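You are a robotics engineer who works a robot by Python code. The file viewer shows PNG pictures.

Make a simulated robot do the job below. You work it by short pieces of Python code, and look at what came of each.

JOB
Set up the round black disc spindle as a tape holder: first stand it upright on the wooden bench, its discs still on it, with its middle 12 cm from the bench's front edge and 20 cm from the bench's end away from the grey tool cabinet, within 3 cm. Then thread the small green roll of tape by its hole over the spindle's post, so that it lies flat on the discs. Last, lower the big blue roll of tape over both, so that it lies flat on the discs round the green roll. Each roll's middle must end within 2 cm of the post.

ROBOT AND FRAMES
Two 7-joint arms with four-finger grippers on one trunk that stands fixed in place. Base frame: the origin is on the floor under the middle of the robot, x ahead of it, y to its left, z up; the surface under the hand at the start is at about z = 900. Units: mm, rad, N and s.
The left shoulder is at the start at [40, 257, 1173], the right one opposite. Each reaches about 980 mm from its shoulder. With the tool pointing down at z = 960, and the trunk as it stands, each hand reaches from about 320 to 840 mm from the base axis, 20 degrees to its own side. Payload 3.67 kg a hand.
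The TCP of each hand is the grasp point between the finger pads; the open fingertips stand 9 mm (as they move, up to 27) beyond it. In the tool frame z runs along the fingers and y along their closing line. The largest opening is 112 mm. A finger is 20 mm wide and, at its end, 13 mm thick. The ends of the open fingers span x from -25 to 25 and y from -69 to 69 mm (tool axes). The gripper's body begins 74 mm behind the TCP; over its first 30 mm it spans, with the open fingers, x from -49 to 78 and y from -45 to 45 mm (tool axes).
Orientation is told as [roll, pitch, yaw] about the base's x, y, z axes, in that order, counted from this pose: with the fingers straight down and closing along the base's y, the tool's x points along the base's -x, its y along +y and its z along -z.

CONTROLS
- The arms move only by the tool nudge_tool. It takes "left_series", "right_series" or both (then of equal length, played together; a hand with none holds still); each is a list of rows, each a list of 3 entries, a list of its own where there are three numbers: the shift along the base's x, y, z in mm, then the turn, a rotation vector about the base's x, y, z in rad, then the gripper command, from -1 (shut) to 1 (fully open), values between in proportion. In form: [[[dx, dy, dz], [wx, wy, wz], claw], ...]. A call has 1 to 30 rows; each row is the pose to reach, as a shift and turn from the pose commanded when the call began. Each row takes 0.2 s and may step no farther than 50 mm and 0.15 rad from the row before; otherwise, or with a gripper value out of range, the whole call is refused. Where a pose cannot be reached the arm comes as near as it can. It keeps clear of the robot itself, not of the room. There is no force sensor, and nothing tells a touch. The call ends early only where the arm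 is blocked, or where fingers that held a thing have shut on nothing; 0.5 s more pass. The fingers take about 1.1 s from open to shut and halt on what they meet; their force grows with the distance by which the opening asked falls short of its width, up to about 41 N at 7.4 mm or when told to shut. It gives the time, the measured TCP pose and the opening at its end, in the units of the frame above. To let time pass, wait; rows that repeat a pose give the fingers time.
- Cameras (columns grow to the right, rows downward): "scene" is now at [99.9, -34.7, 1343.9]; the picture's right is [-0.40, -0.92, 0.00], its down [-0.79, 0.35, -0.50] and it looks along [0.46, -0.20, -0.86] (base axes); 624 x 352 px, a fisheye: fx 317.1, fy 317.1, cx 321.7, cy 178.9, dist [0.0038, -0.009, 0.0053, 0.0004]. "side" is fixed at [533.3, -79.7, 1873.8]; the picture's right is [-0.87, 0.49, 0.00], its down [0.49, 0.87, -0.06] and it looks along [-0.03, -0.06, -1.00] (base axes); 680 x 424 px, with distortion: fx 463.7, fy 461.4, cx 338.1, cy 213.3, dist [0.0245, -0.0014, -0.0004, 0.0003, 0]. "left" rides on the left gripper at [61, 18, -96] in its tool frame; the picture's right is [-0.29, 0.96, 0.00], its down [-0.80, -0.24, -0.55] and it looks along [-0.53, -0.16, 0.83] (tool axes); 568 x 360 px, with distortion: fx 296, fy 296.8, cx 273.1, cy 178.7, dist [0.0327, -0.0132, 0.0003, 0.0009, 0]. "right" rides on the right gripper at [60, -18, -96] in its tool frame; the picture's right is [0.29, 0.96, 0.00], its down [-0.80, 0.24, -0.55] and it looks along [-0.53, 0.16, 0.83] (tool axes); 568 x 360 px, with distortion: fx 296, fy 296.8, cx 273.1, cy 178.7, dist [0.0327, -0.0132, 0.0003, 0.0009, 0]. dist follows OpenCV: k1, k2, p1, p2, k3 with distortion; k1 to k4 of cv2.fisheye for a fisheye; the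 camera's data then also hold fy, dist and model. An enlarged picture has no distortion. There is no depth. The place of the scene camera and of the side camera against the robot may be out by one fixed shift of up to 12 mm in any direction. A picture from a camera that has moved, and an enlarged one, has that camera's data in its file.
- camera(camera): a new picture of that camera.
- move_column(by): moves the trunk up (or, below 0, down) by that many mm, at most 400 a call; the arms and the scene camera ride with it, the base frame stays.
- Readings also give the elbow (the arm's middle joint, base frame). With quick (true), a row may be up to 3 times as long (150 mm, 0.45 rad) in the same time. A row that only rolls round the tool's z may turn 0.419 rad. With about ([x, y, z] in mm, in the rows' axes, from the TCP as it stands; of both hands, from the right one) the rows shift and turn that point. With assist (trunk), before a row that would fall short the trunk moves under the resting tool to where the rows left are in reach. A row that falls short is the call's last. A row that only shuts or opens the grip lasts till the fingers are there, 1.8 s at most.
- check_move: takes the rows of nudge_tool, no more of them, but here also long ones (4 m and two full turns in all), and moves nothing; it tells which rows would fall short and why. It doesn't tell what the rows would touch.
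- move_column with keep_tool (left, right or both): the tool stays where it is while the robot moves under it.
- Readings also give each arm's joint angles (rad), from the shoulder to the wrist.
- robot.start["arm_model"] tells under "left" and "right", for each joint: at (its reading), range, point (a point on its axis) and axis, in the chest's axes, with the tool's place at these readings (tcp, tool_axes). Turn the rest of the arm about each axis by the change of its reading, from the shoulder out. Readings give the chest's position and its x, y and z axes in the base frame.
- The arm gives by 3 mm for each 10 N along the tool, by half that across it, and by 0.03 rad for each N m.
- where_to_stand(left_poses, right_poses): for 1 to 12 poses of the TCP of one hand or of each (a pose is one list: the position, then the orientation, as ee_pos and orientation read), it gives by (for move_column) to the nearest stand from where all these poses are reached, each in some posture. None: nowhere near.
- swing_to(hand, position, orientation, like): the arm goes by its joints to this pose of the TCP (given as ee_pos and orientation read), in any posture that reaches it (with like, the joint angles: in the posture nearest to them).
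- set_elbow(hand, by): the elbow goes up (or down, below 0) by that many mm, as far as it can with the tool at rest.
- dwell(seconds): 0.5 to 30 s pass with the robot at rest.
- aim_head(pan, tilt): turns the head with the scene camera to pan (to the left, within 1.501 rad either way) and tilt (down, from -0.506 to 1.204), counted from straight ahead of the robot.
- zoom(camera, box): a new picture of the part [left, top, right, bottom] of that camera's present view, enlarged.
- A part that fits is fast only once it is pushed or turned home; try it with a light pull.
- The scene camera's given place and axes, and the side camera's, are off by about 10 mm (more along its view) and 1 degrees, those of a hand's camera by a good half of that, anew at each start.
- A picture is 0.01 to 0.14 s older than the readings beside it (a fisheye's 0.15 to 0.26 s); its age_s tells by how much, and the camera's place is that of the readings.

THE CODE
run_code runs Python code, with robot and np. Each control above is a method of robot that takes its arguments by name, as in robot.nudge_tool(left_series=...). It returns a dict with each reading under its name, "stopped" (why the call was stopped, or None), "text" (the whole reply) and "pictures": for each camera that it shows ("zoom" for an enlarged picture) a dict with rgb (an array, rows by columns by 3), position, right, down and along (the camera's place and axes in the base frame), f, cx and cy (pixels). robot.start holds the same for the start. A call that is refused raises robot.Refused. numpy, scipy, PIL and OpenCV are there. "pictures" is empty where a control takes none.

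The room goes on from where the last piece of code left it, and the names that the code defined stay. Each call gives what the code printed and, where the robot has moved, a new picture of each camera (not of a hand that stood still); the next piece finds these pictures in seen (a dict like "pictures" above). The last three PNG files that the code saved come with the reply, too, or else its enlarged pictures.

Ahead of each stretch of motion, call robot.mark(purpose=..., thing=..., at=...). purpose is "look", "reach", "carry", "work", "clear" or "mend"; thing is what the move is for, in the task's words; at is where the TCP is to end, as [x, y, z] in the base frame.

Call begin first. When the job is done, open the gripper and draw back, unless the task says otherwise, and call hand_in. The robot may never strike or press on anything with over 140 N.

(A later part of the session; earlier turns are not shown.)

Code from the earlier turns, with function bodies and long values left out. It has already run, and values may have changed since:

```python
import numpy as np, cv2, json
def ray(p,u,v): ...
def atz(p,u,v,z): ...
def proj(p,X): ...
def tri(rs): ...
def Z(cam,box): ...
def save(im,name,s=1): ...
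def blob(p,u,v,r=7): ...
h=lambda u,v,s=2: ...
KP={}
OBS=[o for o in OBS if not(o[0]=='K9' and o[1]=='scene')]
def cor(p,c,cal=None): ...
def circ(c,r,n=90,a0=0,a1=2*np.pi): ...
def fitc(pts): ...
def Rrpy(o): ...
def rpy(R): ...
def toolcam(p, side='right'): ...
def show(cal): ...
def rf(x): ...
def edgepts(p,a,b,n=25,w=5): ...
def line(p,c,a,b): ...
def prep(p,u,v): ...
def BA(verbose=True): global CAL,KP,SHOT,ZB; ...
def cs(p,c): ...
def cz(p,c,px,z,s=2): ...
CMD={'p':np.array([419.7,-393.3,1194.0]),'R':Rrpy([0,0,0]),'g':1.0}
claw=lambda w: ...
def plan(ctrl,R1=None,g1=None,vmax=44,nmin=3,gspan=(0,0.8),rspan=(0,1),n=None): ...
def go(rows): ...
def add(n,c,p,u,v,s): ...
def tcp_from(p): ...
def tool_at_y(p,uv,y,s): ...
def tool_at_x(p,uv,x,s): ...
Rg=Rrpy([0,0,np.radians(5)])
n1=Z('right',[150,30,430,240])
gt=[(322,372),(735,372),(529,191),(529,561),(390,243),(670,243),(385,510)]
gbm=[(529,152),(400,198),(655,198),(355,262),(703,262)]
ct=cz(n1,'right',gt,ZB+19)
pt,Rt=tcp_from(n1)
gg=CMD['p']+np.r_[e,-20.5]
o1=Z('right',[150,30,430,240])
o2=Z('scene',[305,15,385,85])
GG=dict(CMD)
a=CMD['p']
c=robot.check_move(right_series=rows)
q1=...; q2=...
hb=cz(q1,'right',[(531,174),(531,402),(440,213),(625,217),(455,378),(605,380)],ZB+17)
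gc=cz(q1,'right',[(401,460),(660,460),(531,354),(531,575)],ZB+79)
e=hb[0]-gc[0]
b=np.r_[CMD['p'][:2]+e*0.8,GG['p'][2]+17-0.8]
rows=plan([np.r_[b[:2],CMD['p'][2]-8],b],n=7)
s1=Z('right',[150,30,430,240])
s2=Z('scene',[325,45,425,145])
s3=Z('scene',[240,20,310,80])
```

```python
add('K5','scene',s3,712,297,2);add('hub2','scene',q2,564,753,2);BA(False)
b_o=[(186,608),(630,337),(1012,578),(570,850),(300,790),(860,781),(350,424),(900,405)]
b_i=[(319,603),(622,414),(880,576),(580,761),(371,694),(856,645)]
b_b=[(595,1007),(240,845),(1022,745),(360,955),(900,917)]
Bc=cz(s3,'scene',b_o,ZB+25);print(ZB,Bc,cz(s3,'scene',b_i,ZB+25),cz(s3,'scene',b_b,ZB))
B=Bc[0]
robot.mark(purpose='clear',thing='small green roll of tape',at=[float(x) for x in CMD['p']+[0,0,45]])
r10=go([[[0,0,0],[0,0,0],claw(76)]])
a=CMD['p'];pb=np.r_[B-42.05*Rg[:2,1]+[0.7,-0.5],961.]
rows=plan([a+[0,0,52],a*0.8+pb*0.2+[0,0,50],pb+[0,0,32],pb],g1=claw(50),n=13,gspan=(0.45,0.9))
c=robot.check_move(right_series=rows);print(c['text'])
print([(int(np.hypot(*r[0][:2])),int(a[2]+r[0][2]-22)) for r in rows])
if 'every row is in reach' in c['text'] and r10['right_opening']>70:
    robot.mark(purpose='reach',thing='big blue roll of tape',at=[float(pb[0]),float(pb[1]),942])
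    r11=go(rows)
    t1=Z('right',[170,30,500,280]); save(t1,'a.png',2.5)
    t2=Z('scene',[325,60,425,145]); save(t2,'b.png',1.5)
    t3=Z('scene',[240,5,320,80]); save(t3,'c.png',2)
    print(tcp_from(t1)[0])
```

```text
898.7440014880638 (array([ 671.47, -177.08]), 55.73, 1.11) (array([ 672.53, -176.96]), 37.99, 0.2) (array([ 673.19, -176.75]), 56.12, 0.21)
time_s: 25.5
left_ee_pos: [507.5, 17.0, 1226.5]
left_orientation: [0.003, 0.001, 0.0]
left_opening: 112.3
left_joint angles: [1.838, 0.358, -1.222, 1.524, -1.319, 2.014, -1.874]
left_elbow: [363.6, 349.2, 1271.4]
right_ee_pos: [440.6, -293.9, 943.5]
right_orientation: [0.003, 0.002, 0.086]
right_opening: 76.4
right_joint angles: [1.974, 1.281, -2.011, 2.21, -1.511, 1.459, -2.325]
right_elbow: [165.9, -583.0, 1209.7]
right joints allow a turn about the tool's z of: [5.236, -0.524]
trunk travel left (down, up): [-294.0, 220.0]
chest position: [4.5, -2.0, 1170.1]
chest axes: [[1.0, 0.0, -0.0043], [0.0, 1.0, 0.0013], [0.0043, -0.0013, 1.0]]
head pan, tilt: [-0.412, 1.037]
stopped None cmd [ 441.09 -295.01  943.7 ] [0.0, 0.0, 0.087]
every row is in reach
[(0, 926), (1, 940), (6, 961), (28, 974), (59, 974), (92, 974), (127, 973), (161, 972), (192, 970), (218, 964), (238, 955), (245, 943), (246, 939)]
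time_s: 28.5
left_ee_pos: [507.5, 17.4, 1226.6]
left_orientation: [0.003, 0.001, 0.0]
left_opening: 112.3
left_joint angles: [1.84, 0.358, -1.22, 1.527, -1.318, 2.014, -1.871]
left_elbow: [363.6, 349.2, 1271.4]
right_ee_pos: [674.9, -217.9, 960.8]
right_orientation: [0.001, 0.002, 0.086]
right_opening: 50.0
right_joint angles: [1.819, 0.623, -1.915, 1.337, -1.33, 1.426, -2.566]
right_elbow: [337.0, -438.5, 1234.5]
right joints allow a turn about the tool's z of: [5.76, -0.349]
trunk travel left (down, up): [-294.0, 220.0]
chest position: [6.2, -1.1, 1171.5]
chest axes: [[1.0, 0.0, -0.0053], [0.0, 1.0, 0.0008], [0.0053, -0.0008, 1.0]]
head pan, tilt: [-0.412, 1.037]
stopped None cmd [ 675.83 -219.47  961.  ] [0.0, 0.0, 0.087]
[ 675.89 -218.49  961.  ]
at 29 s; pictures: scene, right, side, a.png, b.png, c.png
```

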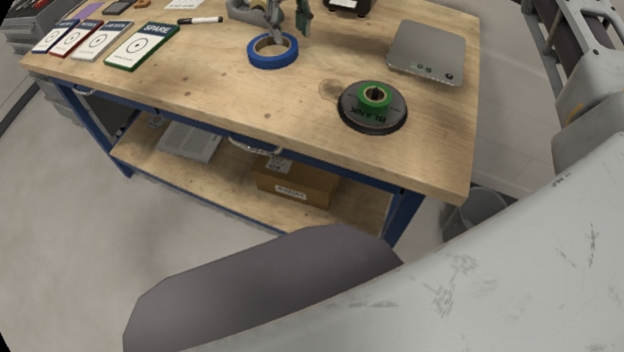

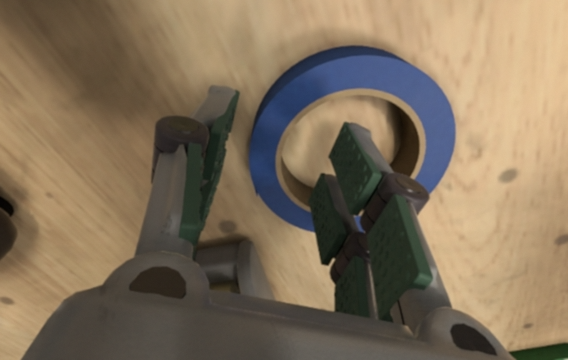

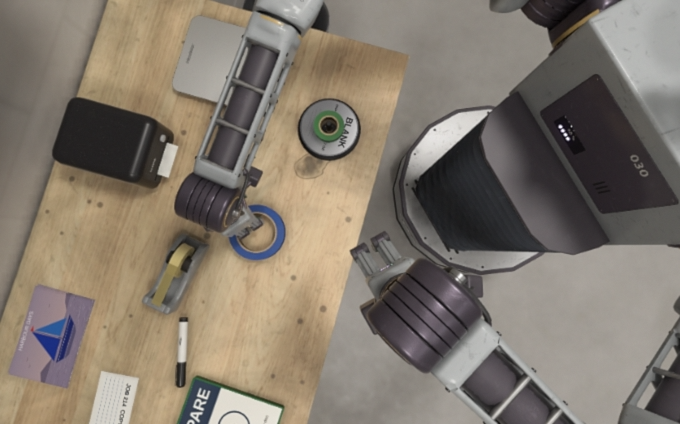

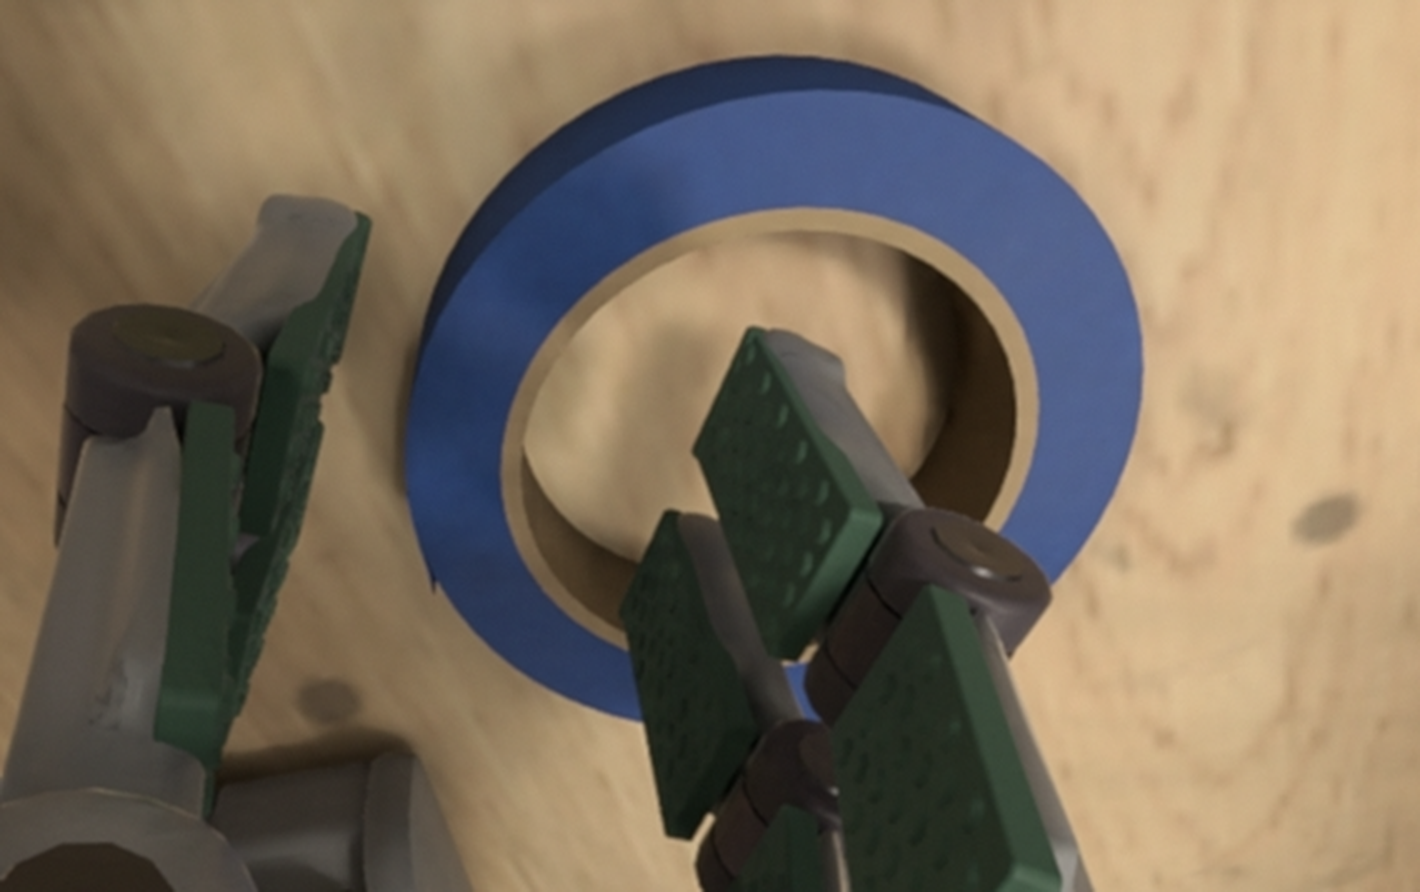

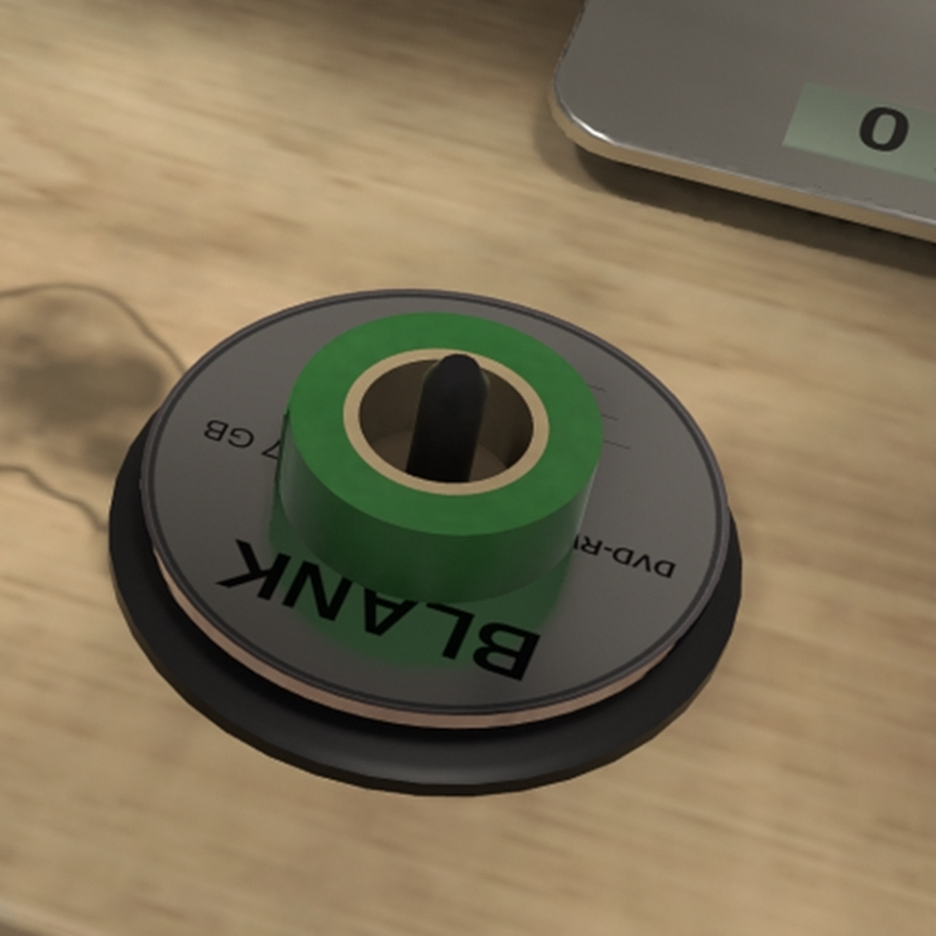

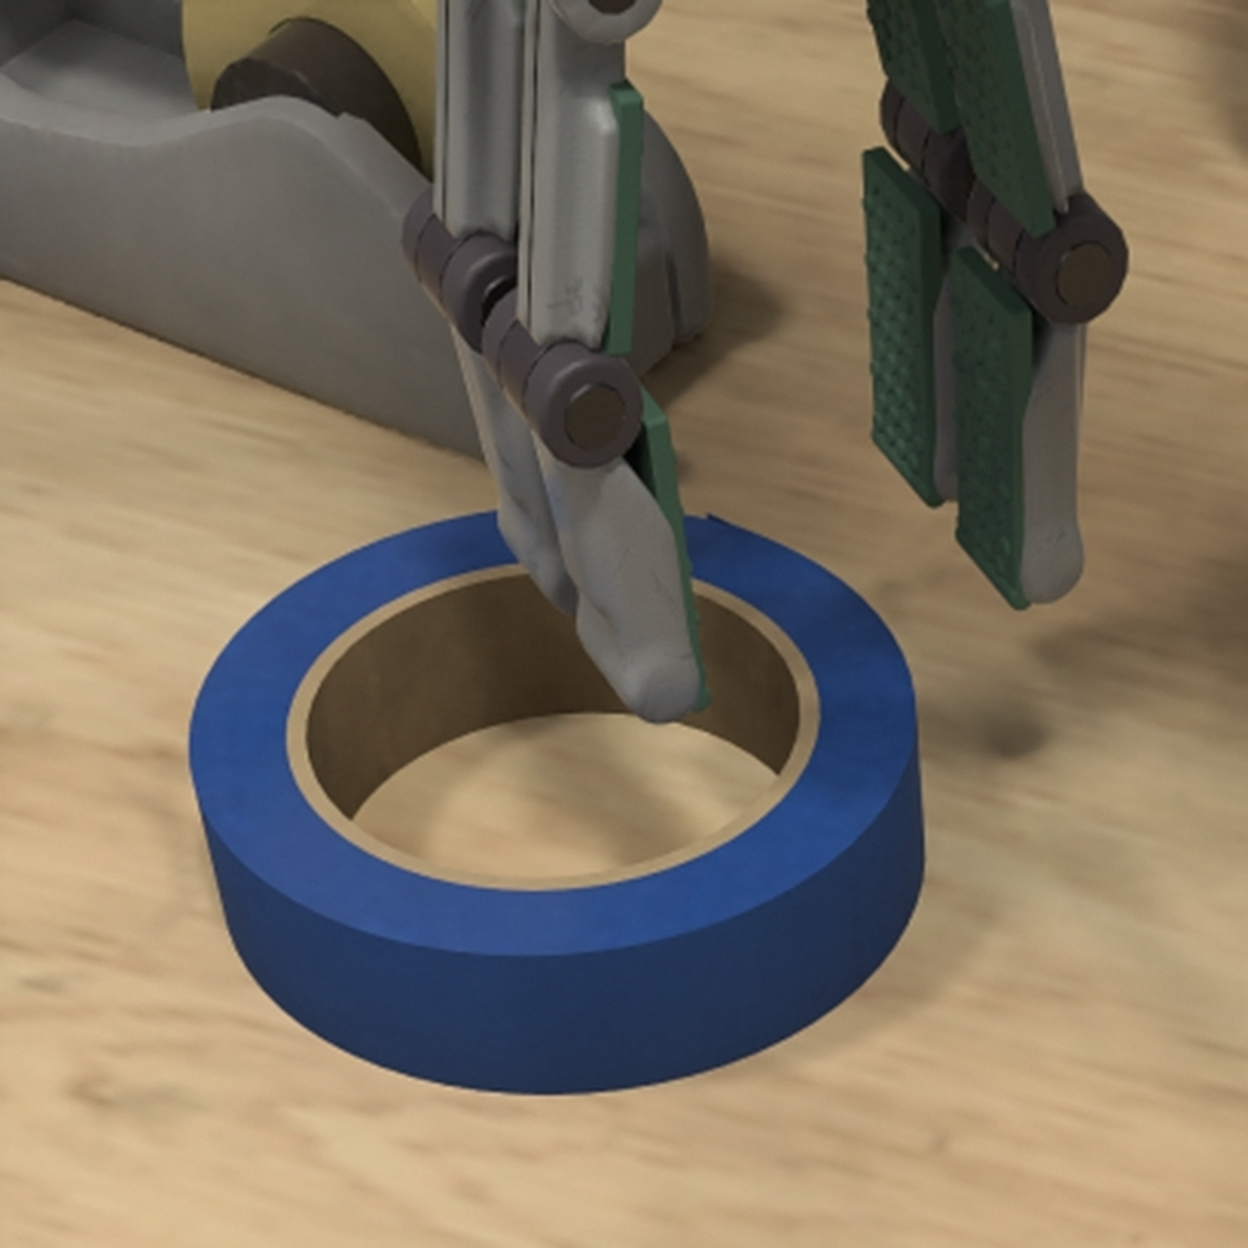

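```python
add('K5','right',t1,328,701,2.5);add('K6','right',t1,1329,519,2.5);add('K2','right',q1,1094,697,2)
add('tabB','right',t1,433,593,2.5);add('tabB','scene',t3,707,513,2);add('tabB','scene',s3,774,347,2)
add('tip2','scene',t2,459,367,1.5)
BA(False);print(ZB,KP['tabB'],KP['hub2'],KP['tip2'])
ho=[(830,89),(1143,370),(1060,175),(1075,565),(630,719),(500,657),(407,460),(470,270),(620,141)]
hi=[(815,230),(1016,410),(522,475),(620,630),(985,520),(600,305),(950,280)]
hbm=[(785,55),(600,104),(500,185),(900,77)]
pt,Rt=tcp_from(t1);print('tcp',pt,rpy(Rt).round(4).tolist())
for z in(23,24,25,26):print(z,cz(t1,'right',ho,ZB+z,2.5),cz(t1,'right',hi,ZB+z,2.5),cz(t3,'scene',[(307,737),(801,715),(540,877),(352,821),(781,775)],ZB+z))
print('bottom',cz(t1,'right',hbm,ZB,2.5))
for uv,x in(((750,327),24.7),((692,451),5.2),((666,510),-5),((619,610),-24.8),((372,219),24.7)):print(tool_at_x(t1,uv,x,2.5))
Bh=cz(t1,'right',hi,ZB+25,2.5)[0];print('blue in tool',Rt.T@(np.r_[Bh,ZB+25]-pt))
print('green',cz(t2,'scene',[(343,414),(549,428),(446,348),(447,495)],ZB+36,1.5))
```

```text
908.1632385669694 [ 706.56 -213.04  930.15] [ 434.08 -283.48  924.66] [ 434.09 -283.82  956.36]
tcp [ 671.88 -213.63  963.85] [0.0056, 0.0015, 0.0907]
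23 (array([ 666.62, -173.22]), 54.21, 0.45) (array([ 666.84, -173.75]), 36.71, 0.3) (array([ 665.26, -173.17]), 37.37, 0.08)
24 (array([ 666.19, -173.72]), 53.82, 0.45) (array([ 666.41, -174.24]), 36.45, 0.29) (array([ 663.83, -172.81]), 37.28, 0.08)
25 (array([ 665.76, -174.22]), 53.43, 0.45) (array([ 665.98, -174.74]), 36.18, 0.29) (array([ 662.41, -172.45]), 37.18, 0.08)
26 (array([ 665.34, -174.72]), 53.04, 0.44) (array([ 665.55, -175.23]), 35.92, 0.29) (array([ 660.98, -172.09]), 37.08, 0.08)
bottom (array([ 665.68, -174.1 ]), 52.95, 0.01)
[24.7  25.61 24.56]
[ 5.2  25.21 24.99]
[-5.   25.16 25.05]
[-24.8   24.95  26.04]
[ 24.7  -25.    26.99]
blue in tool [ 2.31 39.09 30.91]
green (array([ 433.27, -282.46]), 19.96, 0.07)
at 29 s; pictures: none, as the robot has not moved
```

```python
OBS=[o for o in OBS if not(o[0]=='K2' and o[2] is q1)]
add('K1','right',q1,1094,697,2)
BA()
pt,Rt=tcp_from(t1);print('tcp',pt,rpy(Rt).round(4).tolist())
for z in(23,24,25,26):print(z,cz(t1,'right',ho,ZB+z,2.5),cz(t1,'right',hi,ZB+z,2.5),cz(t3,'scene',[(307,737),(801,715),(540,877),(352,821),(781,775)],ZB+z))
print('bottom',cz(t1,'right',hbm,ZB,2.5))
for uv,x in(((750,327),24.7),((692,451),5.2),((666,510),-5),((619,610),-24.8),((372,219),24.7)):print(tool_at_x(t1,uv,x,2.5))
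Bh=cz(t1,'right',hi,ZB+25,2.5)[0];print('blue in tool',Rt.T@(np.r_[Bh,ZB+25]-pt))
print('green',cz(t2,'scene',[(343,414),(549,428),(446,348),(447,495)],ZB+36,1.5))
```

```text
scene [11.01  5.63 25.07] [ 0.89 -0.07 -0.39]
side [-9.63 11.33 16.41] [ 0.3   0.29 -0.06]
left [-3.51 -1.99  0.98] [ 0.53 -0.26  0.39]
right [ -2.04  -2.93 -13.32] [-0.36 -0.21  0.2 ]
  shot left [ 446.5   36.1 1324.4] [-0.24  0.17  0.5 ] [ 0.02  0.   -0.04]
  shot left [ 447.    36.9 1325.2] [ 0.06 -0.2   0.5 ] [ 0.02 -0.03  0.  ]
  shot left [ 447.8   36.  1324.1] [-0.21 -0.2  -0.19] [0.01 0.01 0.08]
  shot right [ 360.6 -411.9 1289. ] [-0.03 -0.42 -0.92] [ 0.01 -0.01 -0.01]
  shot right [ 382.2 -319.5 1082.7] [-0.17  0.48  0.  ] [-0.03 -0.01  0.02]
  shot right [ 524.2 -281.7 1054.6] [-0.02  0.13  0.07] [-0.01 -0.    0.  ]
  shot right [ 617.7 -241.7 1057. ] [-0.17  0.21  0.02] [-0.01 -0.01 -0.01]
  shot right [ 701.4  -43.9 1078.5] [0.85 0.29 0.06] [-0.03  0.05  0.04]
  shot scene [  99.9  -34.7 1343.9] [-0.03 -0.    0.31] [ 0.01 -0.01 -0.01]
  shot scene [ 100.   -34.  1343.3] [0.07 0.04 0.03] [-0.01  0.01  0.  ]
  shot scene [ 100.1  -34.5 1343.2] [-0.03 -0.14 -0.03] [ 0.02 -0.   -0.  ]
  shot scene [ 101.   -34.  1344.2] [ 0.03  0.08 -0.01] [ 0.02  0.01 -0.01]
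  shot scene [ 101.5  -33.5 1343.1] [ 0.08 -0.03 -0.11] [ 0.01  0.   -0.01]
  shot scene [ 101.9  -32.2 1343.7] [ 0.01  0.12 -0.08] [-0.01 -0.01  0.02]
  shot side [ 533.3  -79.7 1873.8] [-0.12  0.14  0.07] [ 0.01  0.01 -0.  ]
bench z 898.3479457527833 1.0851309621582164
C [ 213.36 -352.04  898.47] [1.13 1.4  1.55]
K4 [ 453.56 -290.13  898.36] [0.8  0.86 1.12]
K6 [655.07 -60.18 898.35] [0.86 0.72 1.1 ]
f1 [776.66 -28.26 974.33] [1.6  0.79 1.49]
f2 [764.52  18.38 973.79] [1.39 0.99 1.27]
hub [773.66  -6.47 915.44] [1.22 0.84 1.35]
hub2 [ 440.24 -295.49  915.28] [0.87 0.97 1.46]
s1 [796.53 154.26 913.22] [1.54 1.41 1.5 ]
s2 [915.76  18.77 914.82] [4.29 1.3  2.65]
tabB [ 715.08 -216.82  922.76] [1.5  0.76 1.55]
tip [773.65  -6.57 948.29] [1.19 0.81 1.16]
tip2 [ 440.1  -295.76  947.89] [0.8  0.95 1.3 ]
rms 0.24930425961381514 []
tcp [ 676.15 -218.6   961.12] [0.0012, 0.0, 0.0859]
23 (array([ 674.21, -175.56]), 56.76, 0.3) (array([ 674.2 , -176.03]), 38.41, 0.21) (array([ 675.5 , -177.83]), 38.33, 0.08)
24 (array([ 673.77, -176.06]), 56.37, 0.3) (array([ 673.75, -176.52]), 38.15, 0.21) (array([ 674.06, -177.5 ]), 38.23, 0.08)
25 (array([ 673.32, -176.55]), 55.98, 0.3) (array([ 673.31, -177.01]), 37.88, 0.21) (array([ 672.62, -177.17]), 38.13, 0.08)
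26 (array([ 672.88, -177.05]), 55.59, 0.29) (array([ 672.86, -177.5 ]), 37.62, 0.21) (array([ 671.19, -176.84]), 38.04, 0.08)
bottom (array([ 672.43, -177.17]), 54.6, 0.02)
[24.7  25.27 25.49]
[ 5.2  25.15 25.56]
[-5.   25.26 25.46]
[-24.8   25.33  26.12]
[ 24.7  -25.35  25.18]
blue in tool [-0.73 41.63 37.82]
green (array([ 440.15, -295.12]), 20.5, 0.08)
at 29 s; pictures: none, as the robot has not moved
```

```python
gb_=CMD['p']+[0.7,-0.4,-19.8]
rows=plan([gb_],g1=claw(42),n=4);rows.append([rows[-1][0],rows[-1][1],claw(14)])
robot.mark(purpose='reach',thing='big blue roll of tape',at=[float(x) for x in gb_])
r12=go(rows)
u1=Z('right',[170,30,500,280]); save(u1,'a.png',2.5)
u2=Z('scene',[240,5,320,80]); save(u2,'b.png',2)
u3=Z('left',[145,140,245,230]); save(u3,'c.png',2.5)
print(tcp_from(u1)[0])
```

```text
time_s: 30.4
left_ee_pos: [507.7, 17.4, 1226.5]
left_orientation: [0.003, 0.001, 0.0]
left_opening: 112.3
left_joint angles: [1.84, 0.358, -1.222, 1.527, -1.319, 2.014, -1.871]
left_elbow: [363.6, 349.2, 1271.4]
right_ee_pos: [674.9, -219.1, 941.2]
right_orientation: [0.001, -0.002, 0.086]
right_opening: 25.0
right_joint angles: [1.806, 0.62, -1.944, 1.339, -1.33, 1.386, -2.566]
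right_elbow: [338.5, -436.4, 1230.9]
right joints allow a turn about the tool's z of: [5.76, -0.349]
trunk travel left (down, up): [-294.0, 220.0]
chest position: [6.3, -1.1, 1171.7]
chest axes: [[1.0, 0.0, -0.0054], [0.0, 1.0, 0.0008], [0.0054, -0.0008, 1.0]]
head pan, tilt: [-0.412, 1.037]
stopped None cmd [ 676.53 -219.87  941.2 ] [0.0, 0.0, 0.087]
[ 675.34 -219.8   941.26]
at 30 s; pictures: scene, right, side, a.png, b.png, c.png
```

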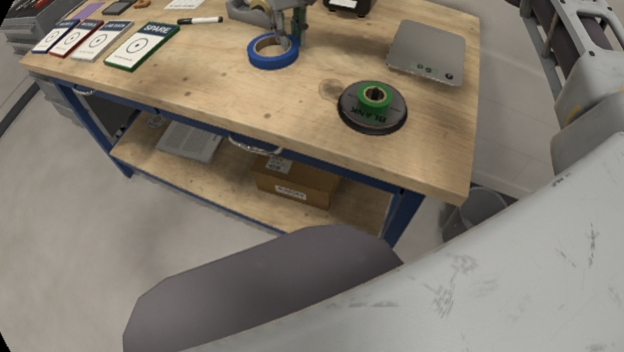

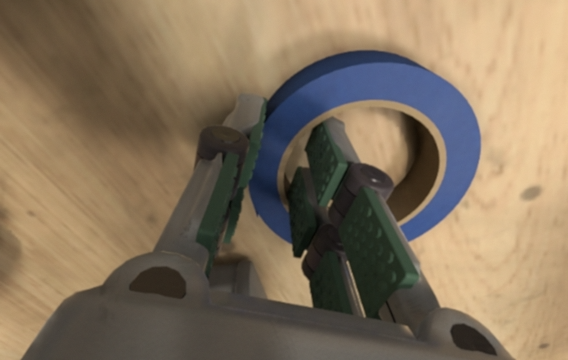

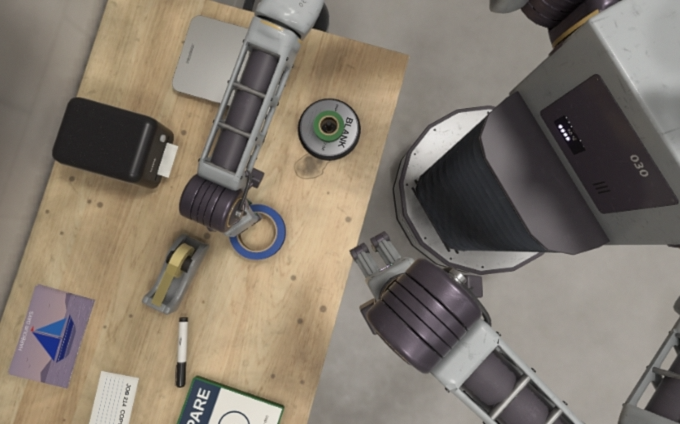

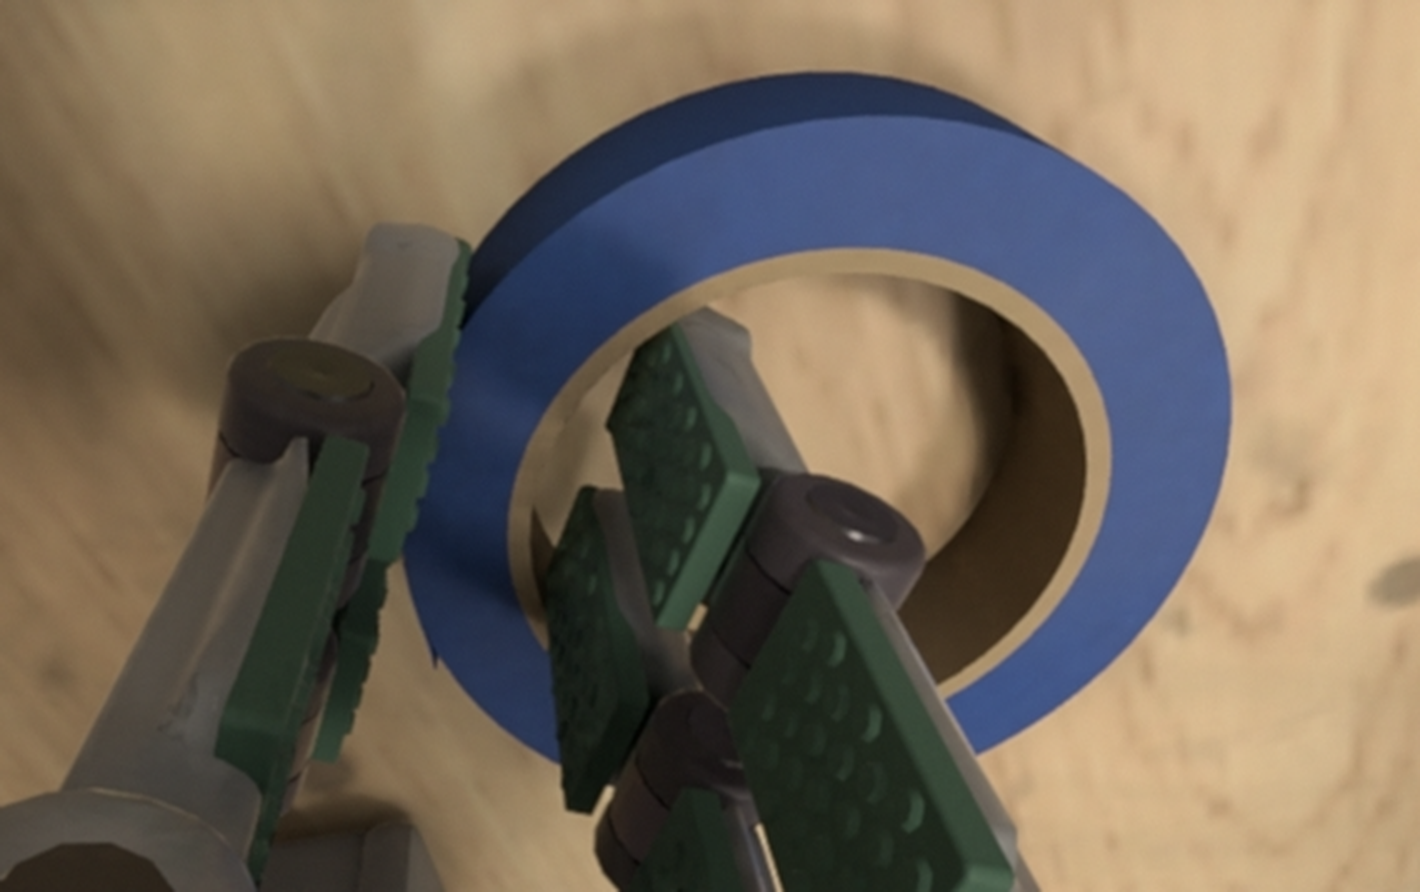

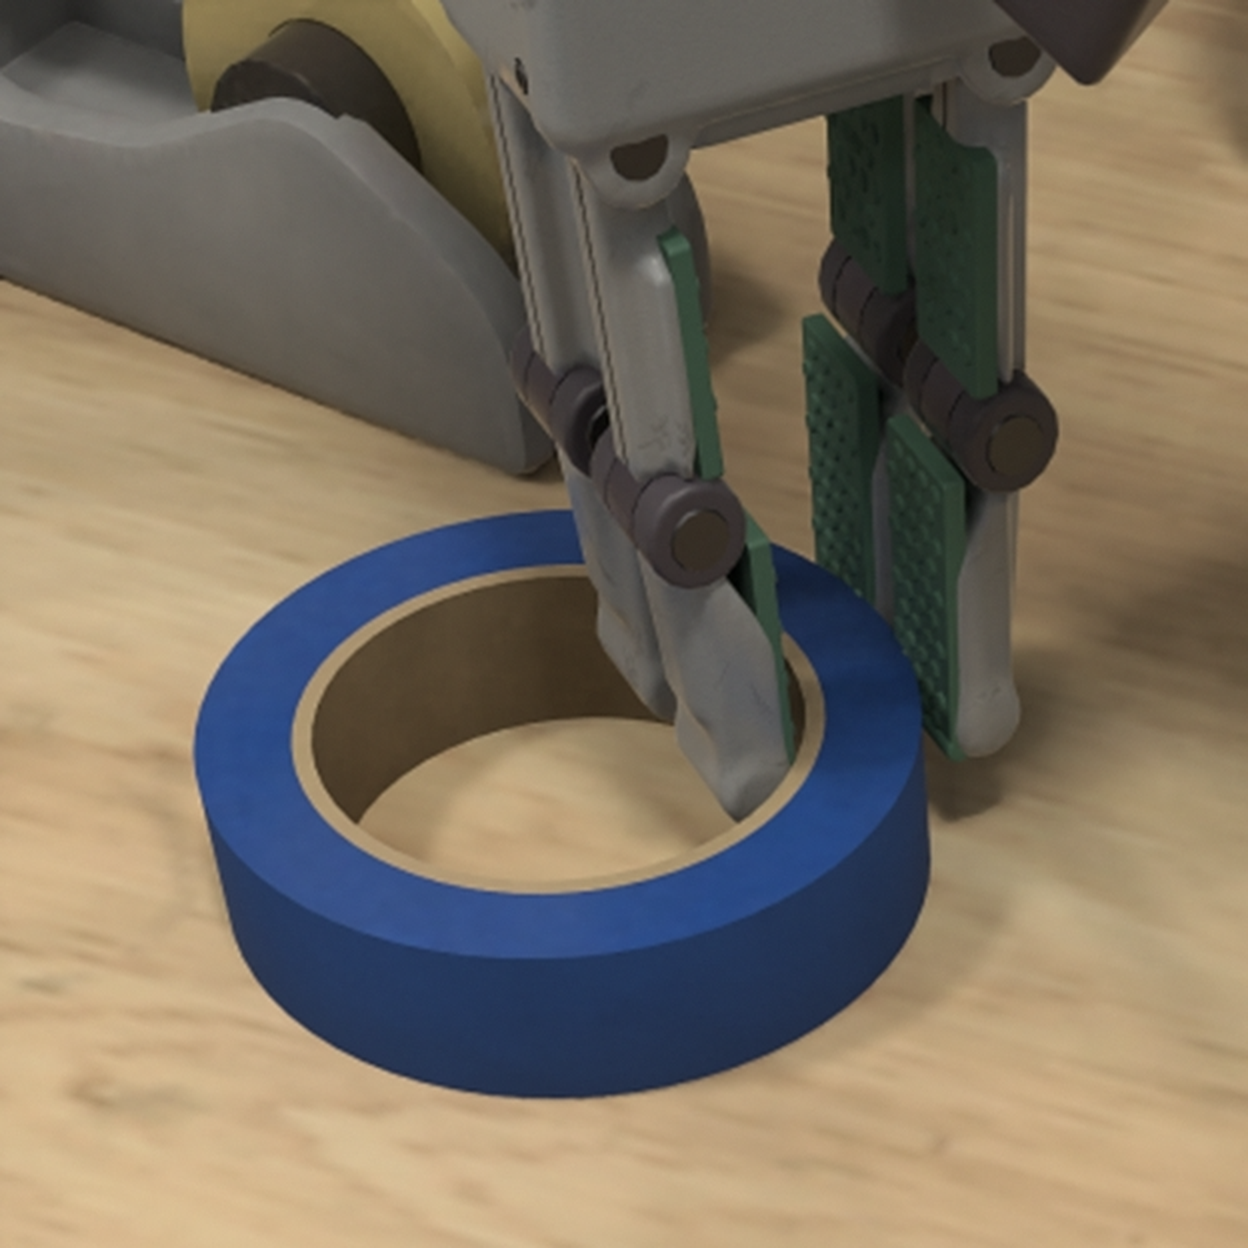

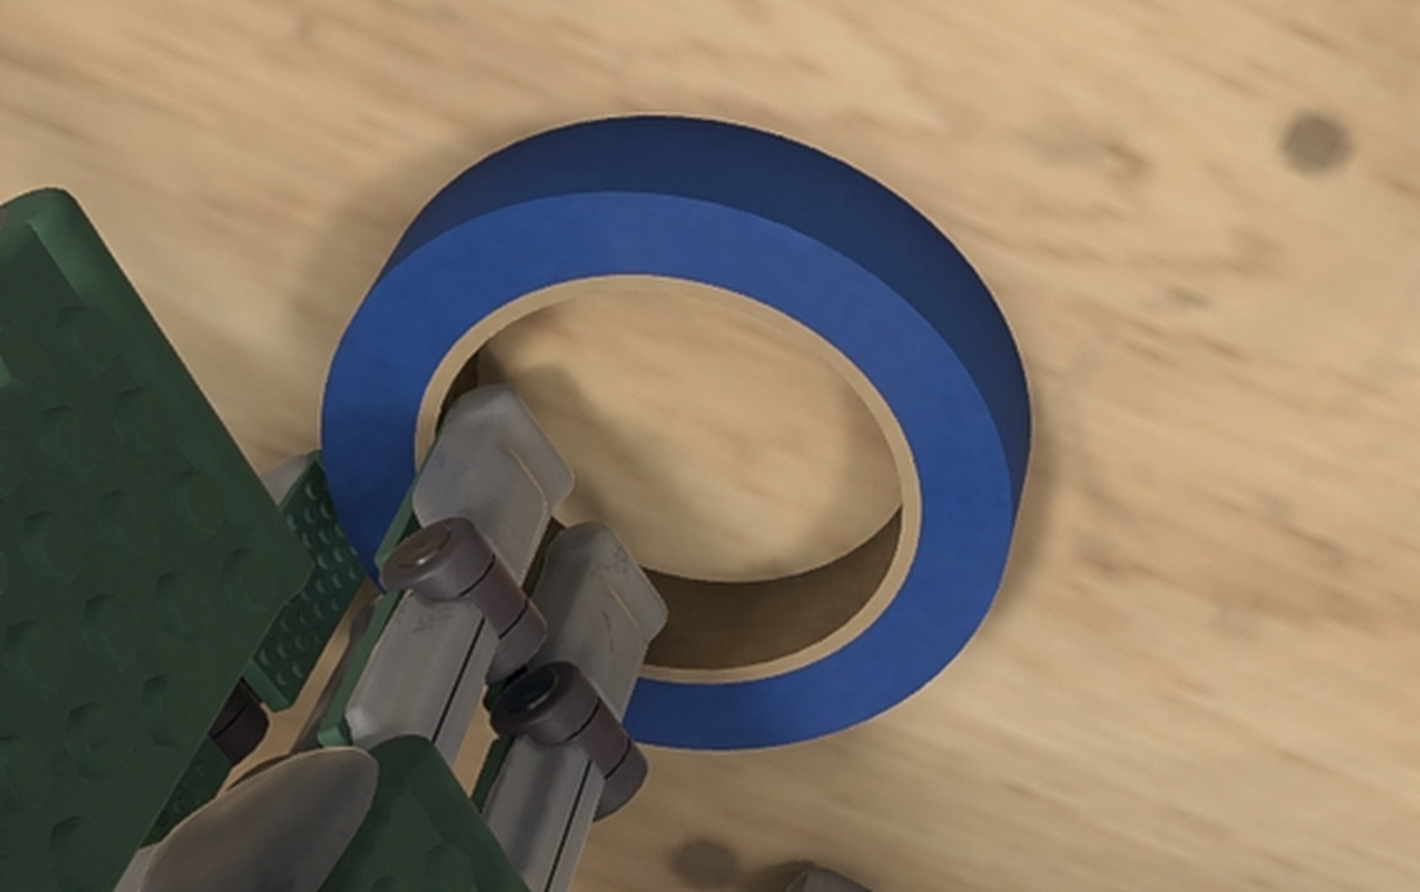

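```python
GB=dict(CMD)
ui=[(860,273),(1086,465),(531,520),(938,685),(680,319),(1010,324),(1040,595)]
pt,Rt=tcp_from(u1);cb=cz(u1,'right',ui,ZB+25,2.5);bt=Rt.T@(np.r_[cb[0],ZB+25]-pt);print(cb,'blue in tool',bt)
def bmask(p):
    im=cv2.GaussianBlur(p['rgb'].astype(np.float32),(0,0),1);return (im[...,2]>im[...,0]*1.3+5)&(im[...,2]>im[...,1]*1.15)
m0=bmask(seen['right'])
POST=np.array([440.2,-295.3])
b=np.r_[POST-(Rg@bt)[:2]+[0.7,-0.4],GB['p'][2]+61]
robot.mark(purpose='carry',thing='big blue roll of tape',at=[float(b[0]),float(b[1]),961.5])
r13=go(plan([CMD['p']+[0,0,15]],n=3))
pc=robot.camera(camera='right')['pictures']['right'];m1_=bmask(pc);iou=(m0&m1_).sum()/(m0|m1_).sum();print('iou',iou)
if iou>0.88 and r13['right_opening']>23:
    a=CMD['p']
    rows=plan([a+[0,0,40],a*0.6+b*0.4+[0,0,42],b+[0,0,14],b],n=14)
    c=robot.check_move(right_series=rows);print(c['text'])
    print([(int(np.hypot(*(a+r[0]-b)[:2])),int(ZB+15+r[0][2])) for r in rows])
    if 'every row is in reach' in c['text']:
        r14=go(rows)
v1=Z('right',[170,30,500,280]); save(v1,'a.png',2.5)
v2=Z('scene',[325,35,435,145]); save(v2,'b.png',2)
v3=Z('side',[285,85,375,170]); save(v3,'c.png',2)
print(tcp_from(v1)[0])
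```

```text
(array([ 671.1, -177.8]), 37.9, 0.11) blue in tool [ 0.6  42.18 17.99]
time_s: 31.4
left_ee_pos: [507.7, 17.4, 1226.5]
left_orientation: [0.003, 0.001, 0.0]
left_opening: 112.3
left_joint angles: [1.84, 0.358, -1.222, 1.527, -1.319, 2.014, -1.871]
left_elbow: [363.6, 349.2, 1271.4]
right_ee_pos: [674.6, -219.2, 956.3]
right_orientation: [0.001, 0.0, 0.086]
right_opening: 25.0
right_joint angles: [1.824, 0.62, -1.934, 1.335, -1.321, 1.41, -2.569]
right_elbow: [337.4, -434.8, 1238.4]
right joints allow a turn about the tool's z of: [5.76, -0.349]
trunk travel left (down, up): [-294.0, 220.0]
chest position: [6.4, -1.1, 1171.7]
chest axes: [[1.0, 0.0, -0.0055], [0.0, 1.0, 0.0008], [0.0055, -0.0008, 1.0]]
head pan, tilt: [-0.412, 1.037]
stopped None cmd [ 676.53 -219.87  956.2 ] [0.0, 0.0, 0.087]
iou 0.990054959434703
every row is in reach
[(259, 917), (257, 929), (247, 944), (228, 957), (202, 964), (172, 968), (141, 971), (110, 973), (80, 973), (53, 973), (30, 971), (12, 968), (1, 963), (0, 959)]
time_s: 34.6
left_ee_pos: [508.0, 17.1, 1226.4]
left_orientation: [0.003, 0.001, 0.0]
left_opening: 112.3
left_joint angles: [1.838, 0.358, -1.222, 1.524, -1.319, 2.012, -1.874]
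left_elbow: [363.6, 349.2, 1271.4]
right_ee_pos: [443.7, -337.3, 1002.6]
right_orientation: [0.001, 0.002, 0.086]
right_opening: 25.0
right_joint angles: [2.068, 1.368, -1.953, 2.169, -1.435, 1.6, -2.443]
right_elbow: [132.9, -593.9, 1209.3]
right joints allow a turn about the tool's z of: [5.411, -0.524]
trunk travel left (down, up): [-294.0, 220.0]
chest position: [5.3, -2.4, 1171.6]
chest axes: [[1.0, 0.0, -0.0044], [0.0, 1.0, 0.0016], [0.0044, -0.0016, 1.0]]
head pan, tilt: [-0.412, 1.037]
stopped None cmd [ 445.17 -337.66 1002.2 ] [0.0, 0.0, 0.087]
[ 444.62 -337.99 1001.33]
at 35 s; pictures: scene, right, side, a.png, b.png, c.png
```

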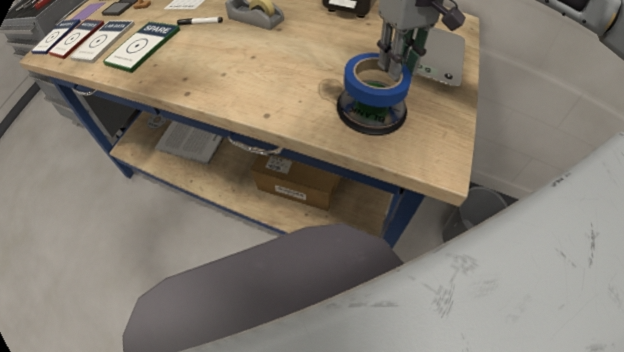

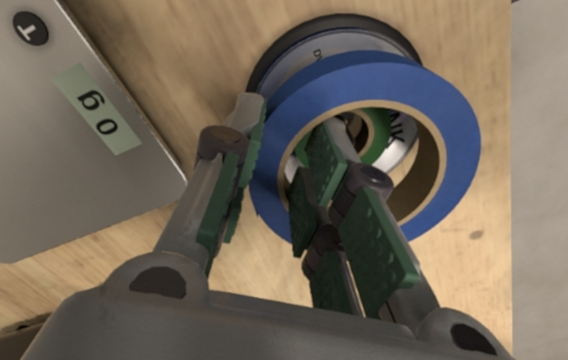

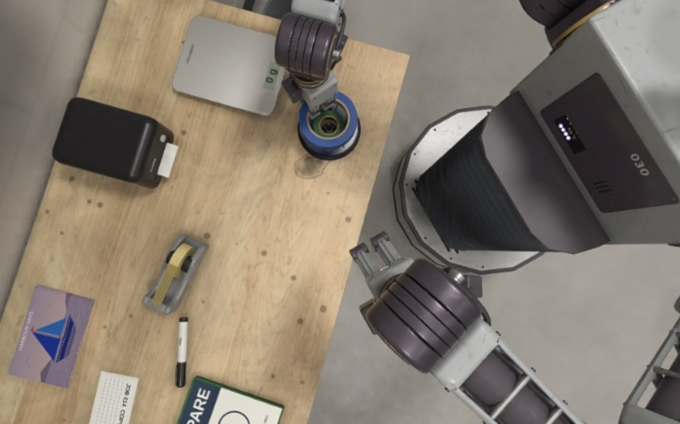

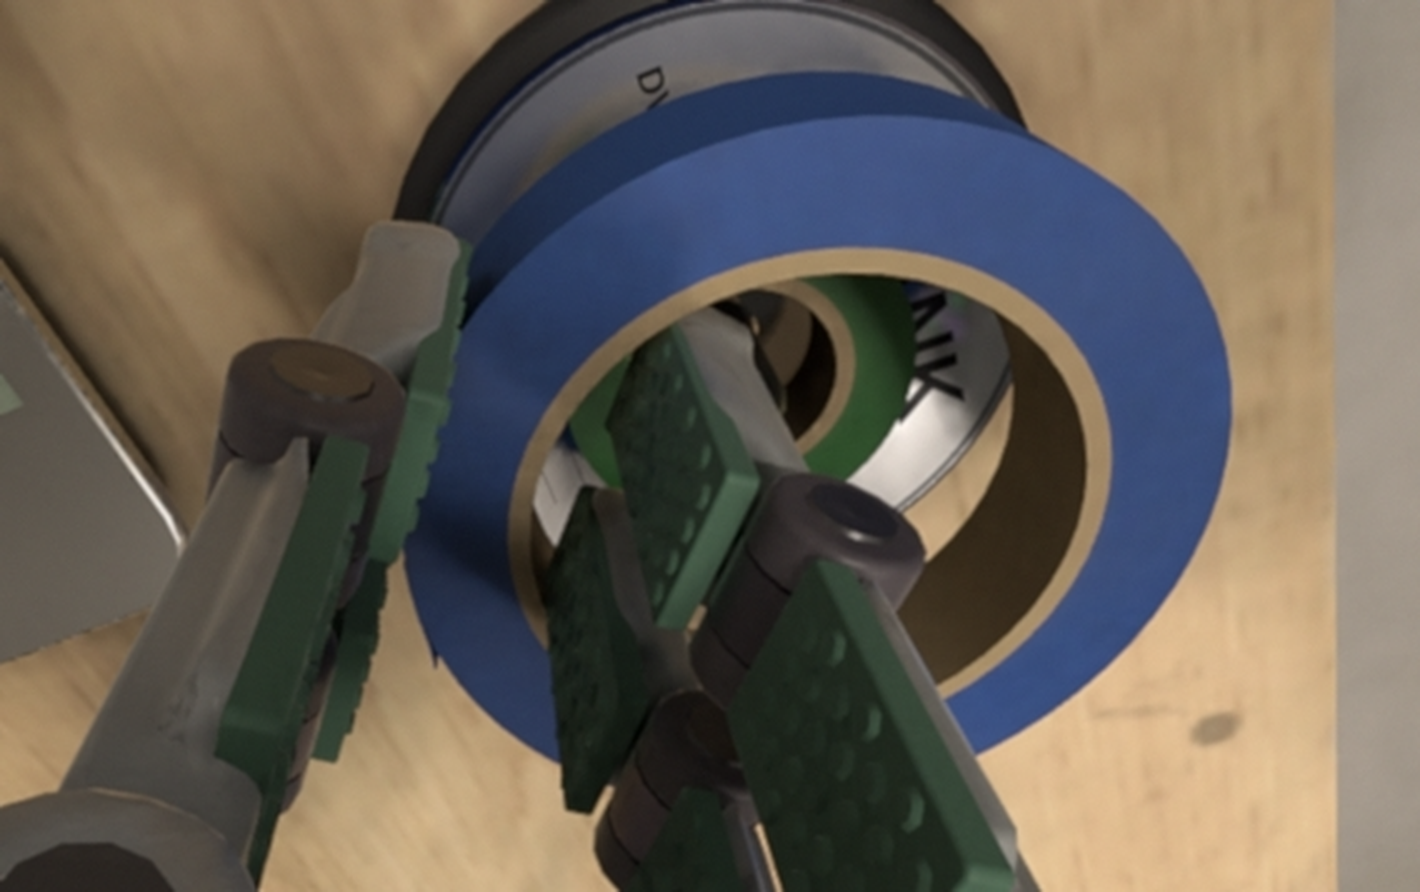

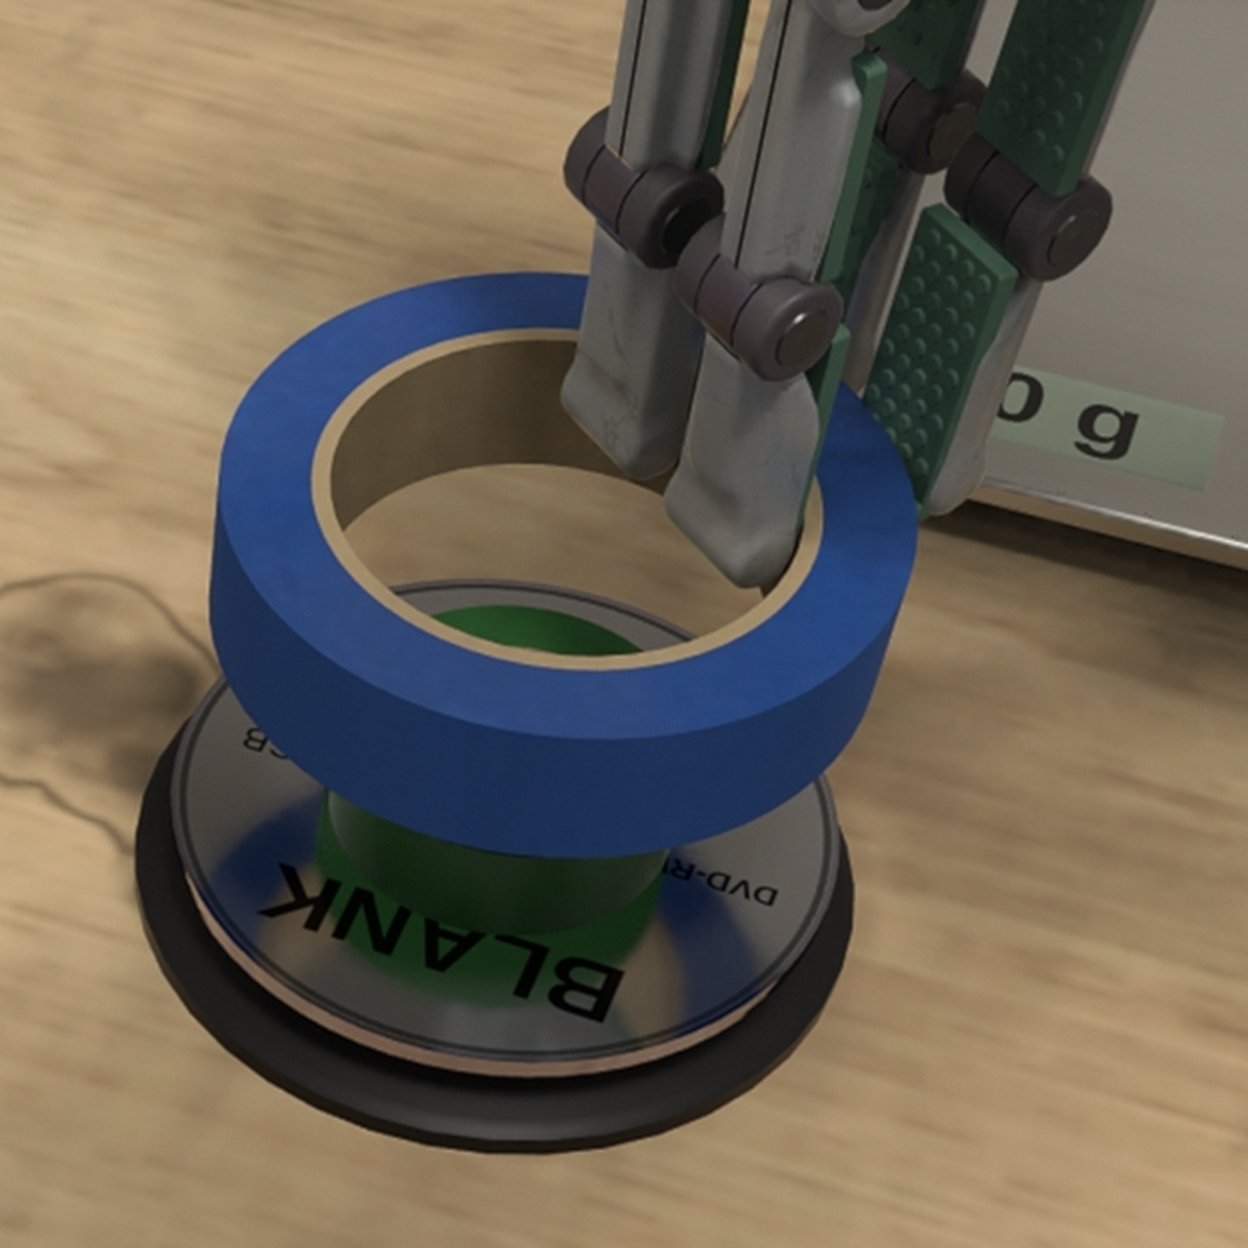

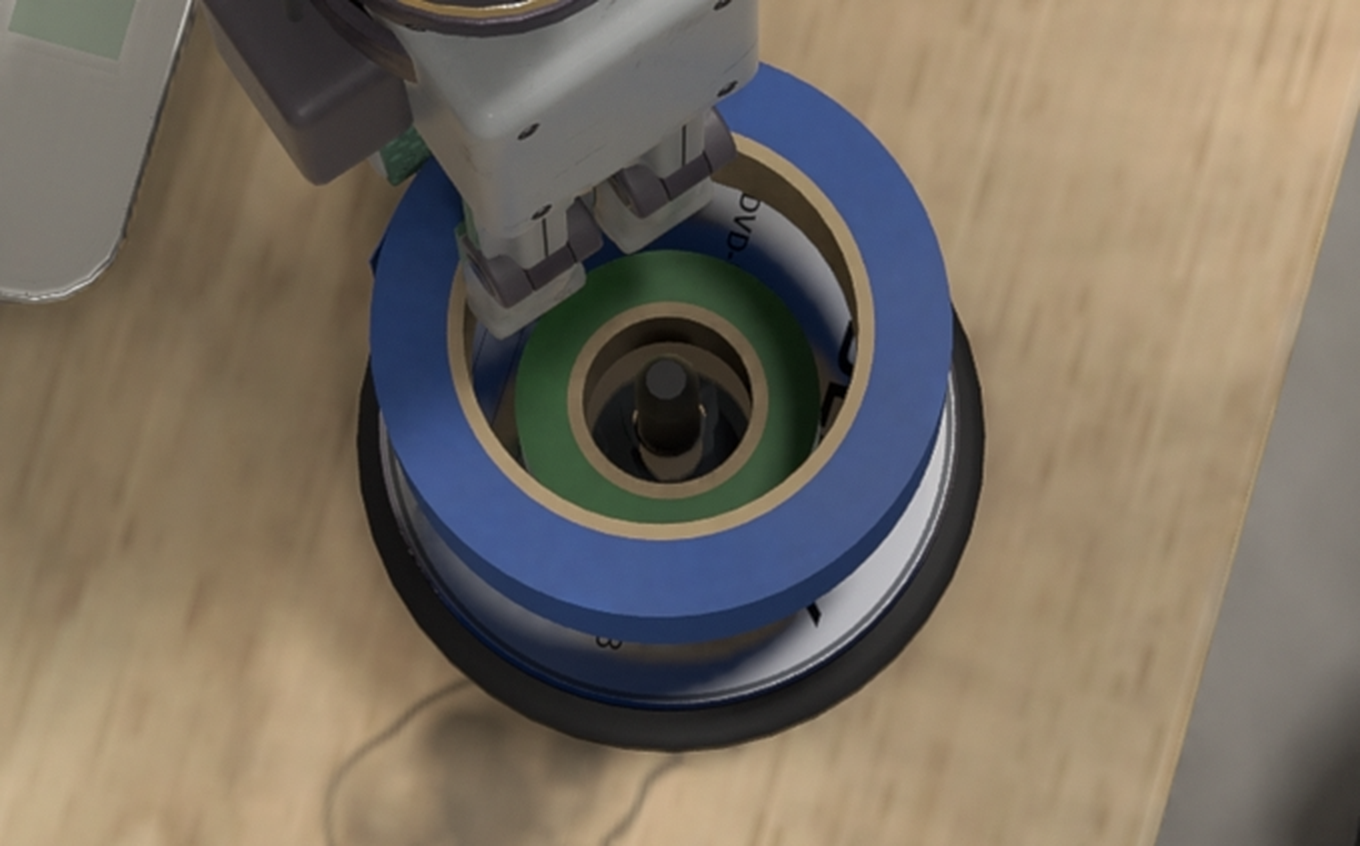

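```python
gs=cz(v3,'side',[(567,400),(769,400),(668,302),(668,499)],ZB+36)
bs=cz(v3,'side',[(447,333),(875,333),(661,540),(812,479),(510,479),(812,186)],ZB+25+60.5)
bs2=cz(v2,'scene',[(311,478),(824,520),(590,671),(545,327),(385,600),(760,628)],ZB+25+60.5)
print(gs,bs,bs2,atz(cs(v3,'side'),*h(666,377),ZB+49.6))
e=gs[0]-bs[0];print('err',e)
assert np.linalg.norm(e)<4
b=np.r_[CMD['p'][:2]+e*0.8,962.2]
rows=plan([np.r_[b[:2],CMD['p'][2]-8],b],n=8)
robot.mark(purpose='carry',thing='big blue roll of tape',at=[float(x) for x in b])
r15=go(rows)
w1=Z('right',[170,30,500,280]); save(w1,'a.png',2.5)
w2=Z('scene',[325,35,435,145]); save(w2,'b.png',2)
w3=Z('side',[285,85,375,170]); save(w3,'c.png',2)
print(tcp_from(w1)[0])
```

```text
(array([ 440.47, -294.57]), 20.43, 0.09) (array([ 440.79, -295.37]), 40.98, 0.18) (array([ 441. , -296.3]), 41.15, 0.38) [ 440.08 -295.69  947.95]
err [-0.32  0.79]
time_s: 36.5
left_ee_pos: [507.5, 17.1, 1226.6]
left_orientation: [0.003, 0.001, 0.0]
left_opening: 112.3
left_joint angles: [1.838, 0.358, -1.222, 1.524, -1.319, 2.012, -1.874]
left_elbow: [363.6, 349.2, 1271.4]
right_ee_pos: [443.7, -337.1, 962.2]
right_orientation: [0.001, 0.0, 0.086]
right_opening: 25.0
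right_joint angles: [1.997, 1.374, -1.981, 2.18, -1.501, 1.529, -2.44]
right_elbow: [132.8, -595.1, 1201.7]
right joints allow a turn about the tool's z of: [5.411, -0.524]
trunk travel left (down, up): [-294.0, 220.0]
chest position: [5.0, -2.4, 1171.7]
chest axes: [[1.0, 0.0, -0.0041], [0.0, 1.0, 0.0015], [0.0041, -0.0015, 1.0]]
head pan, tilt: [-0.412, 1.037]
stopped None cmd [ 444.92 -337.03  962.2 ] [0.0, 0.0, 0.087]
[ 442.59 -336.4   962.13]
at 37 s; pictures: scene, right, side, a.png, b.png, c.png
```

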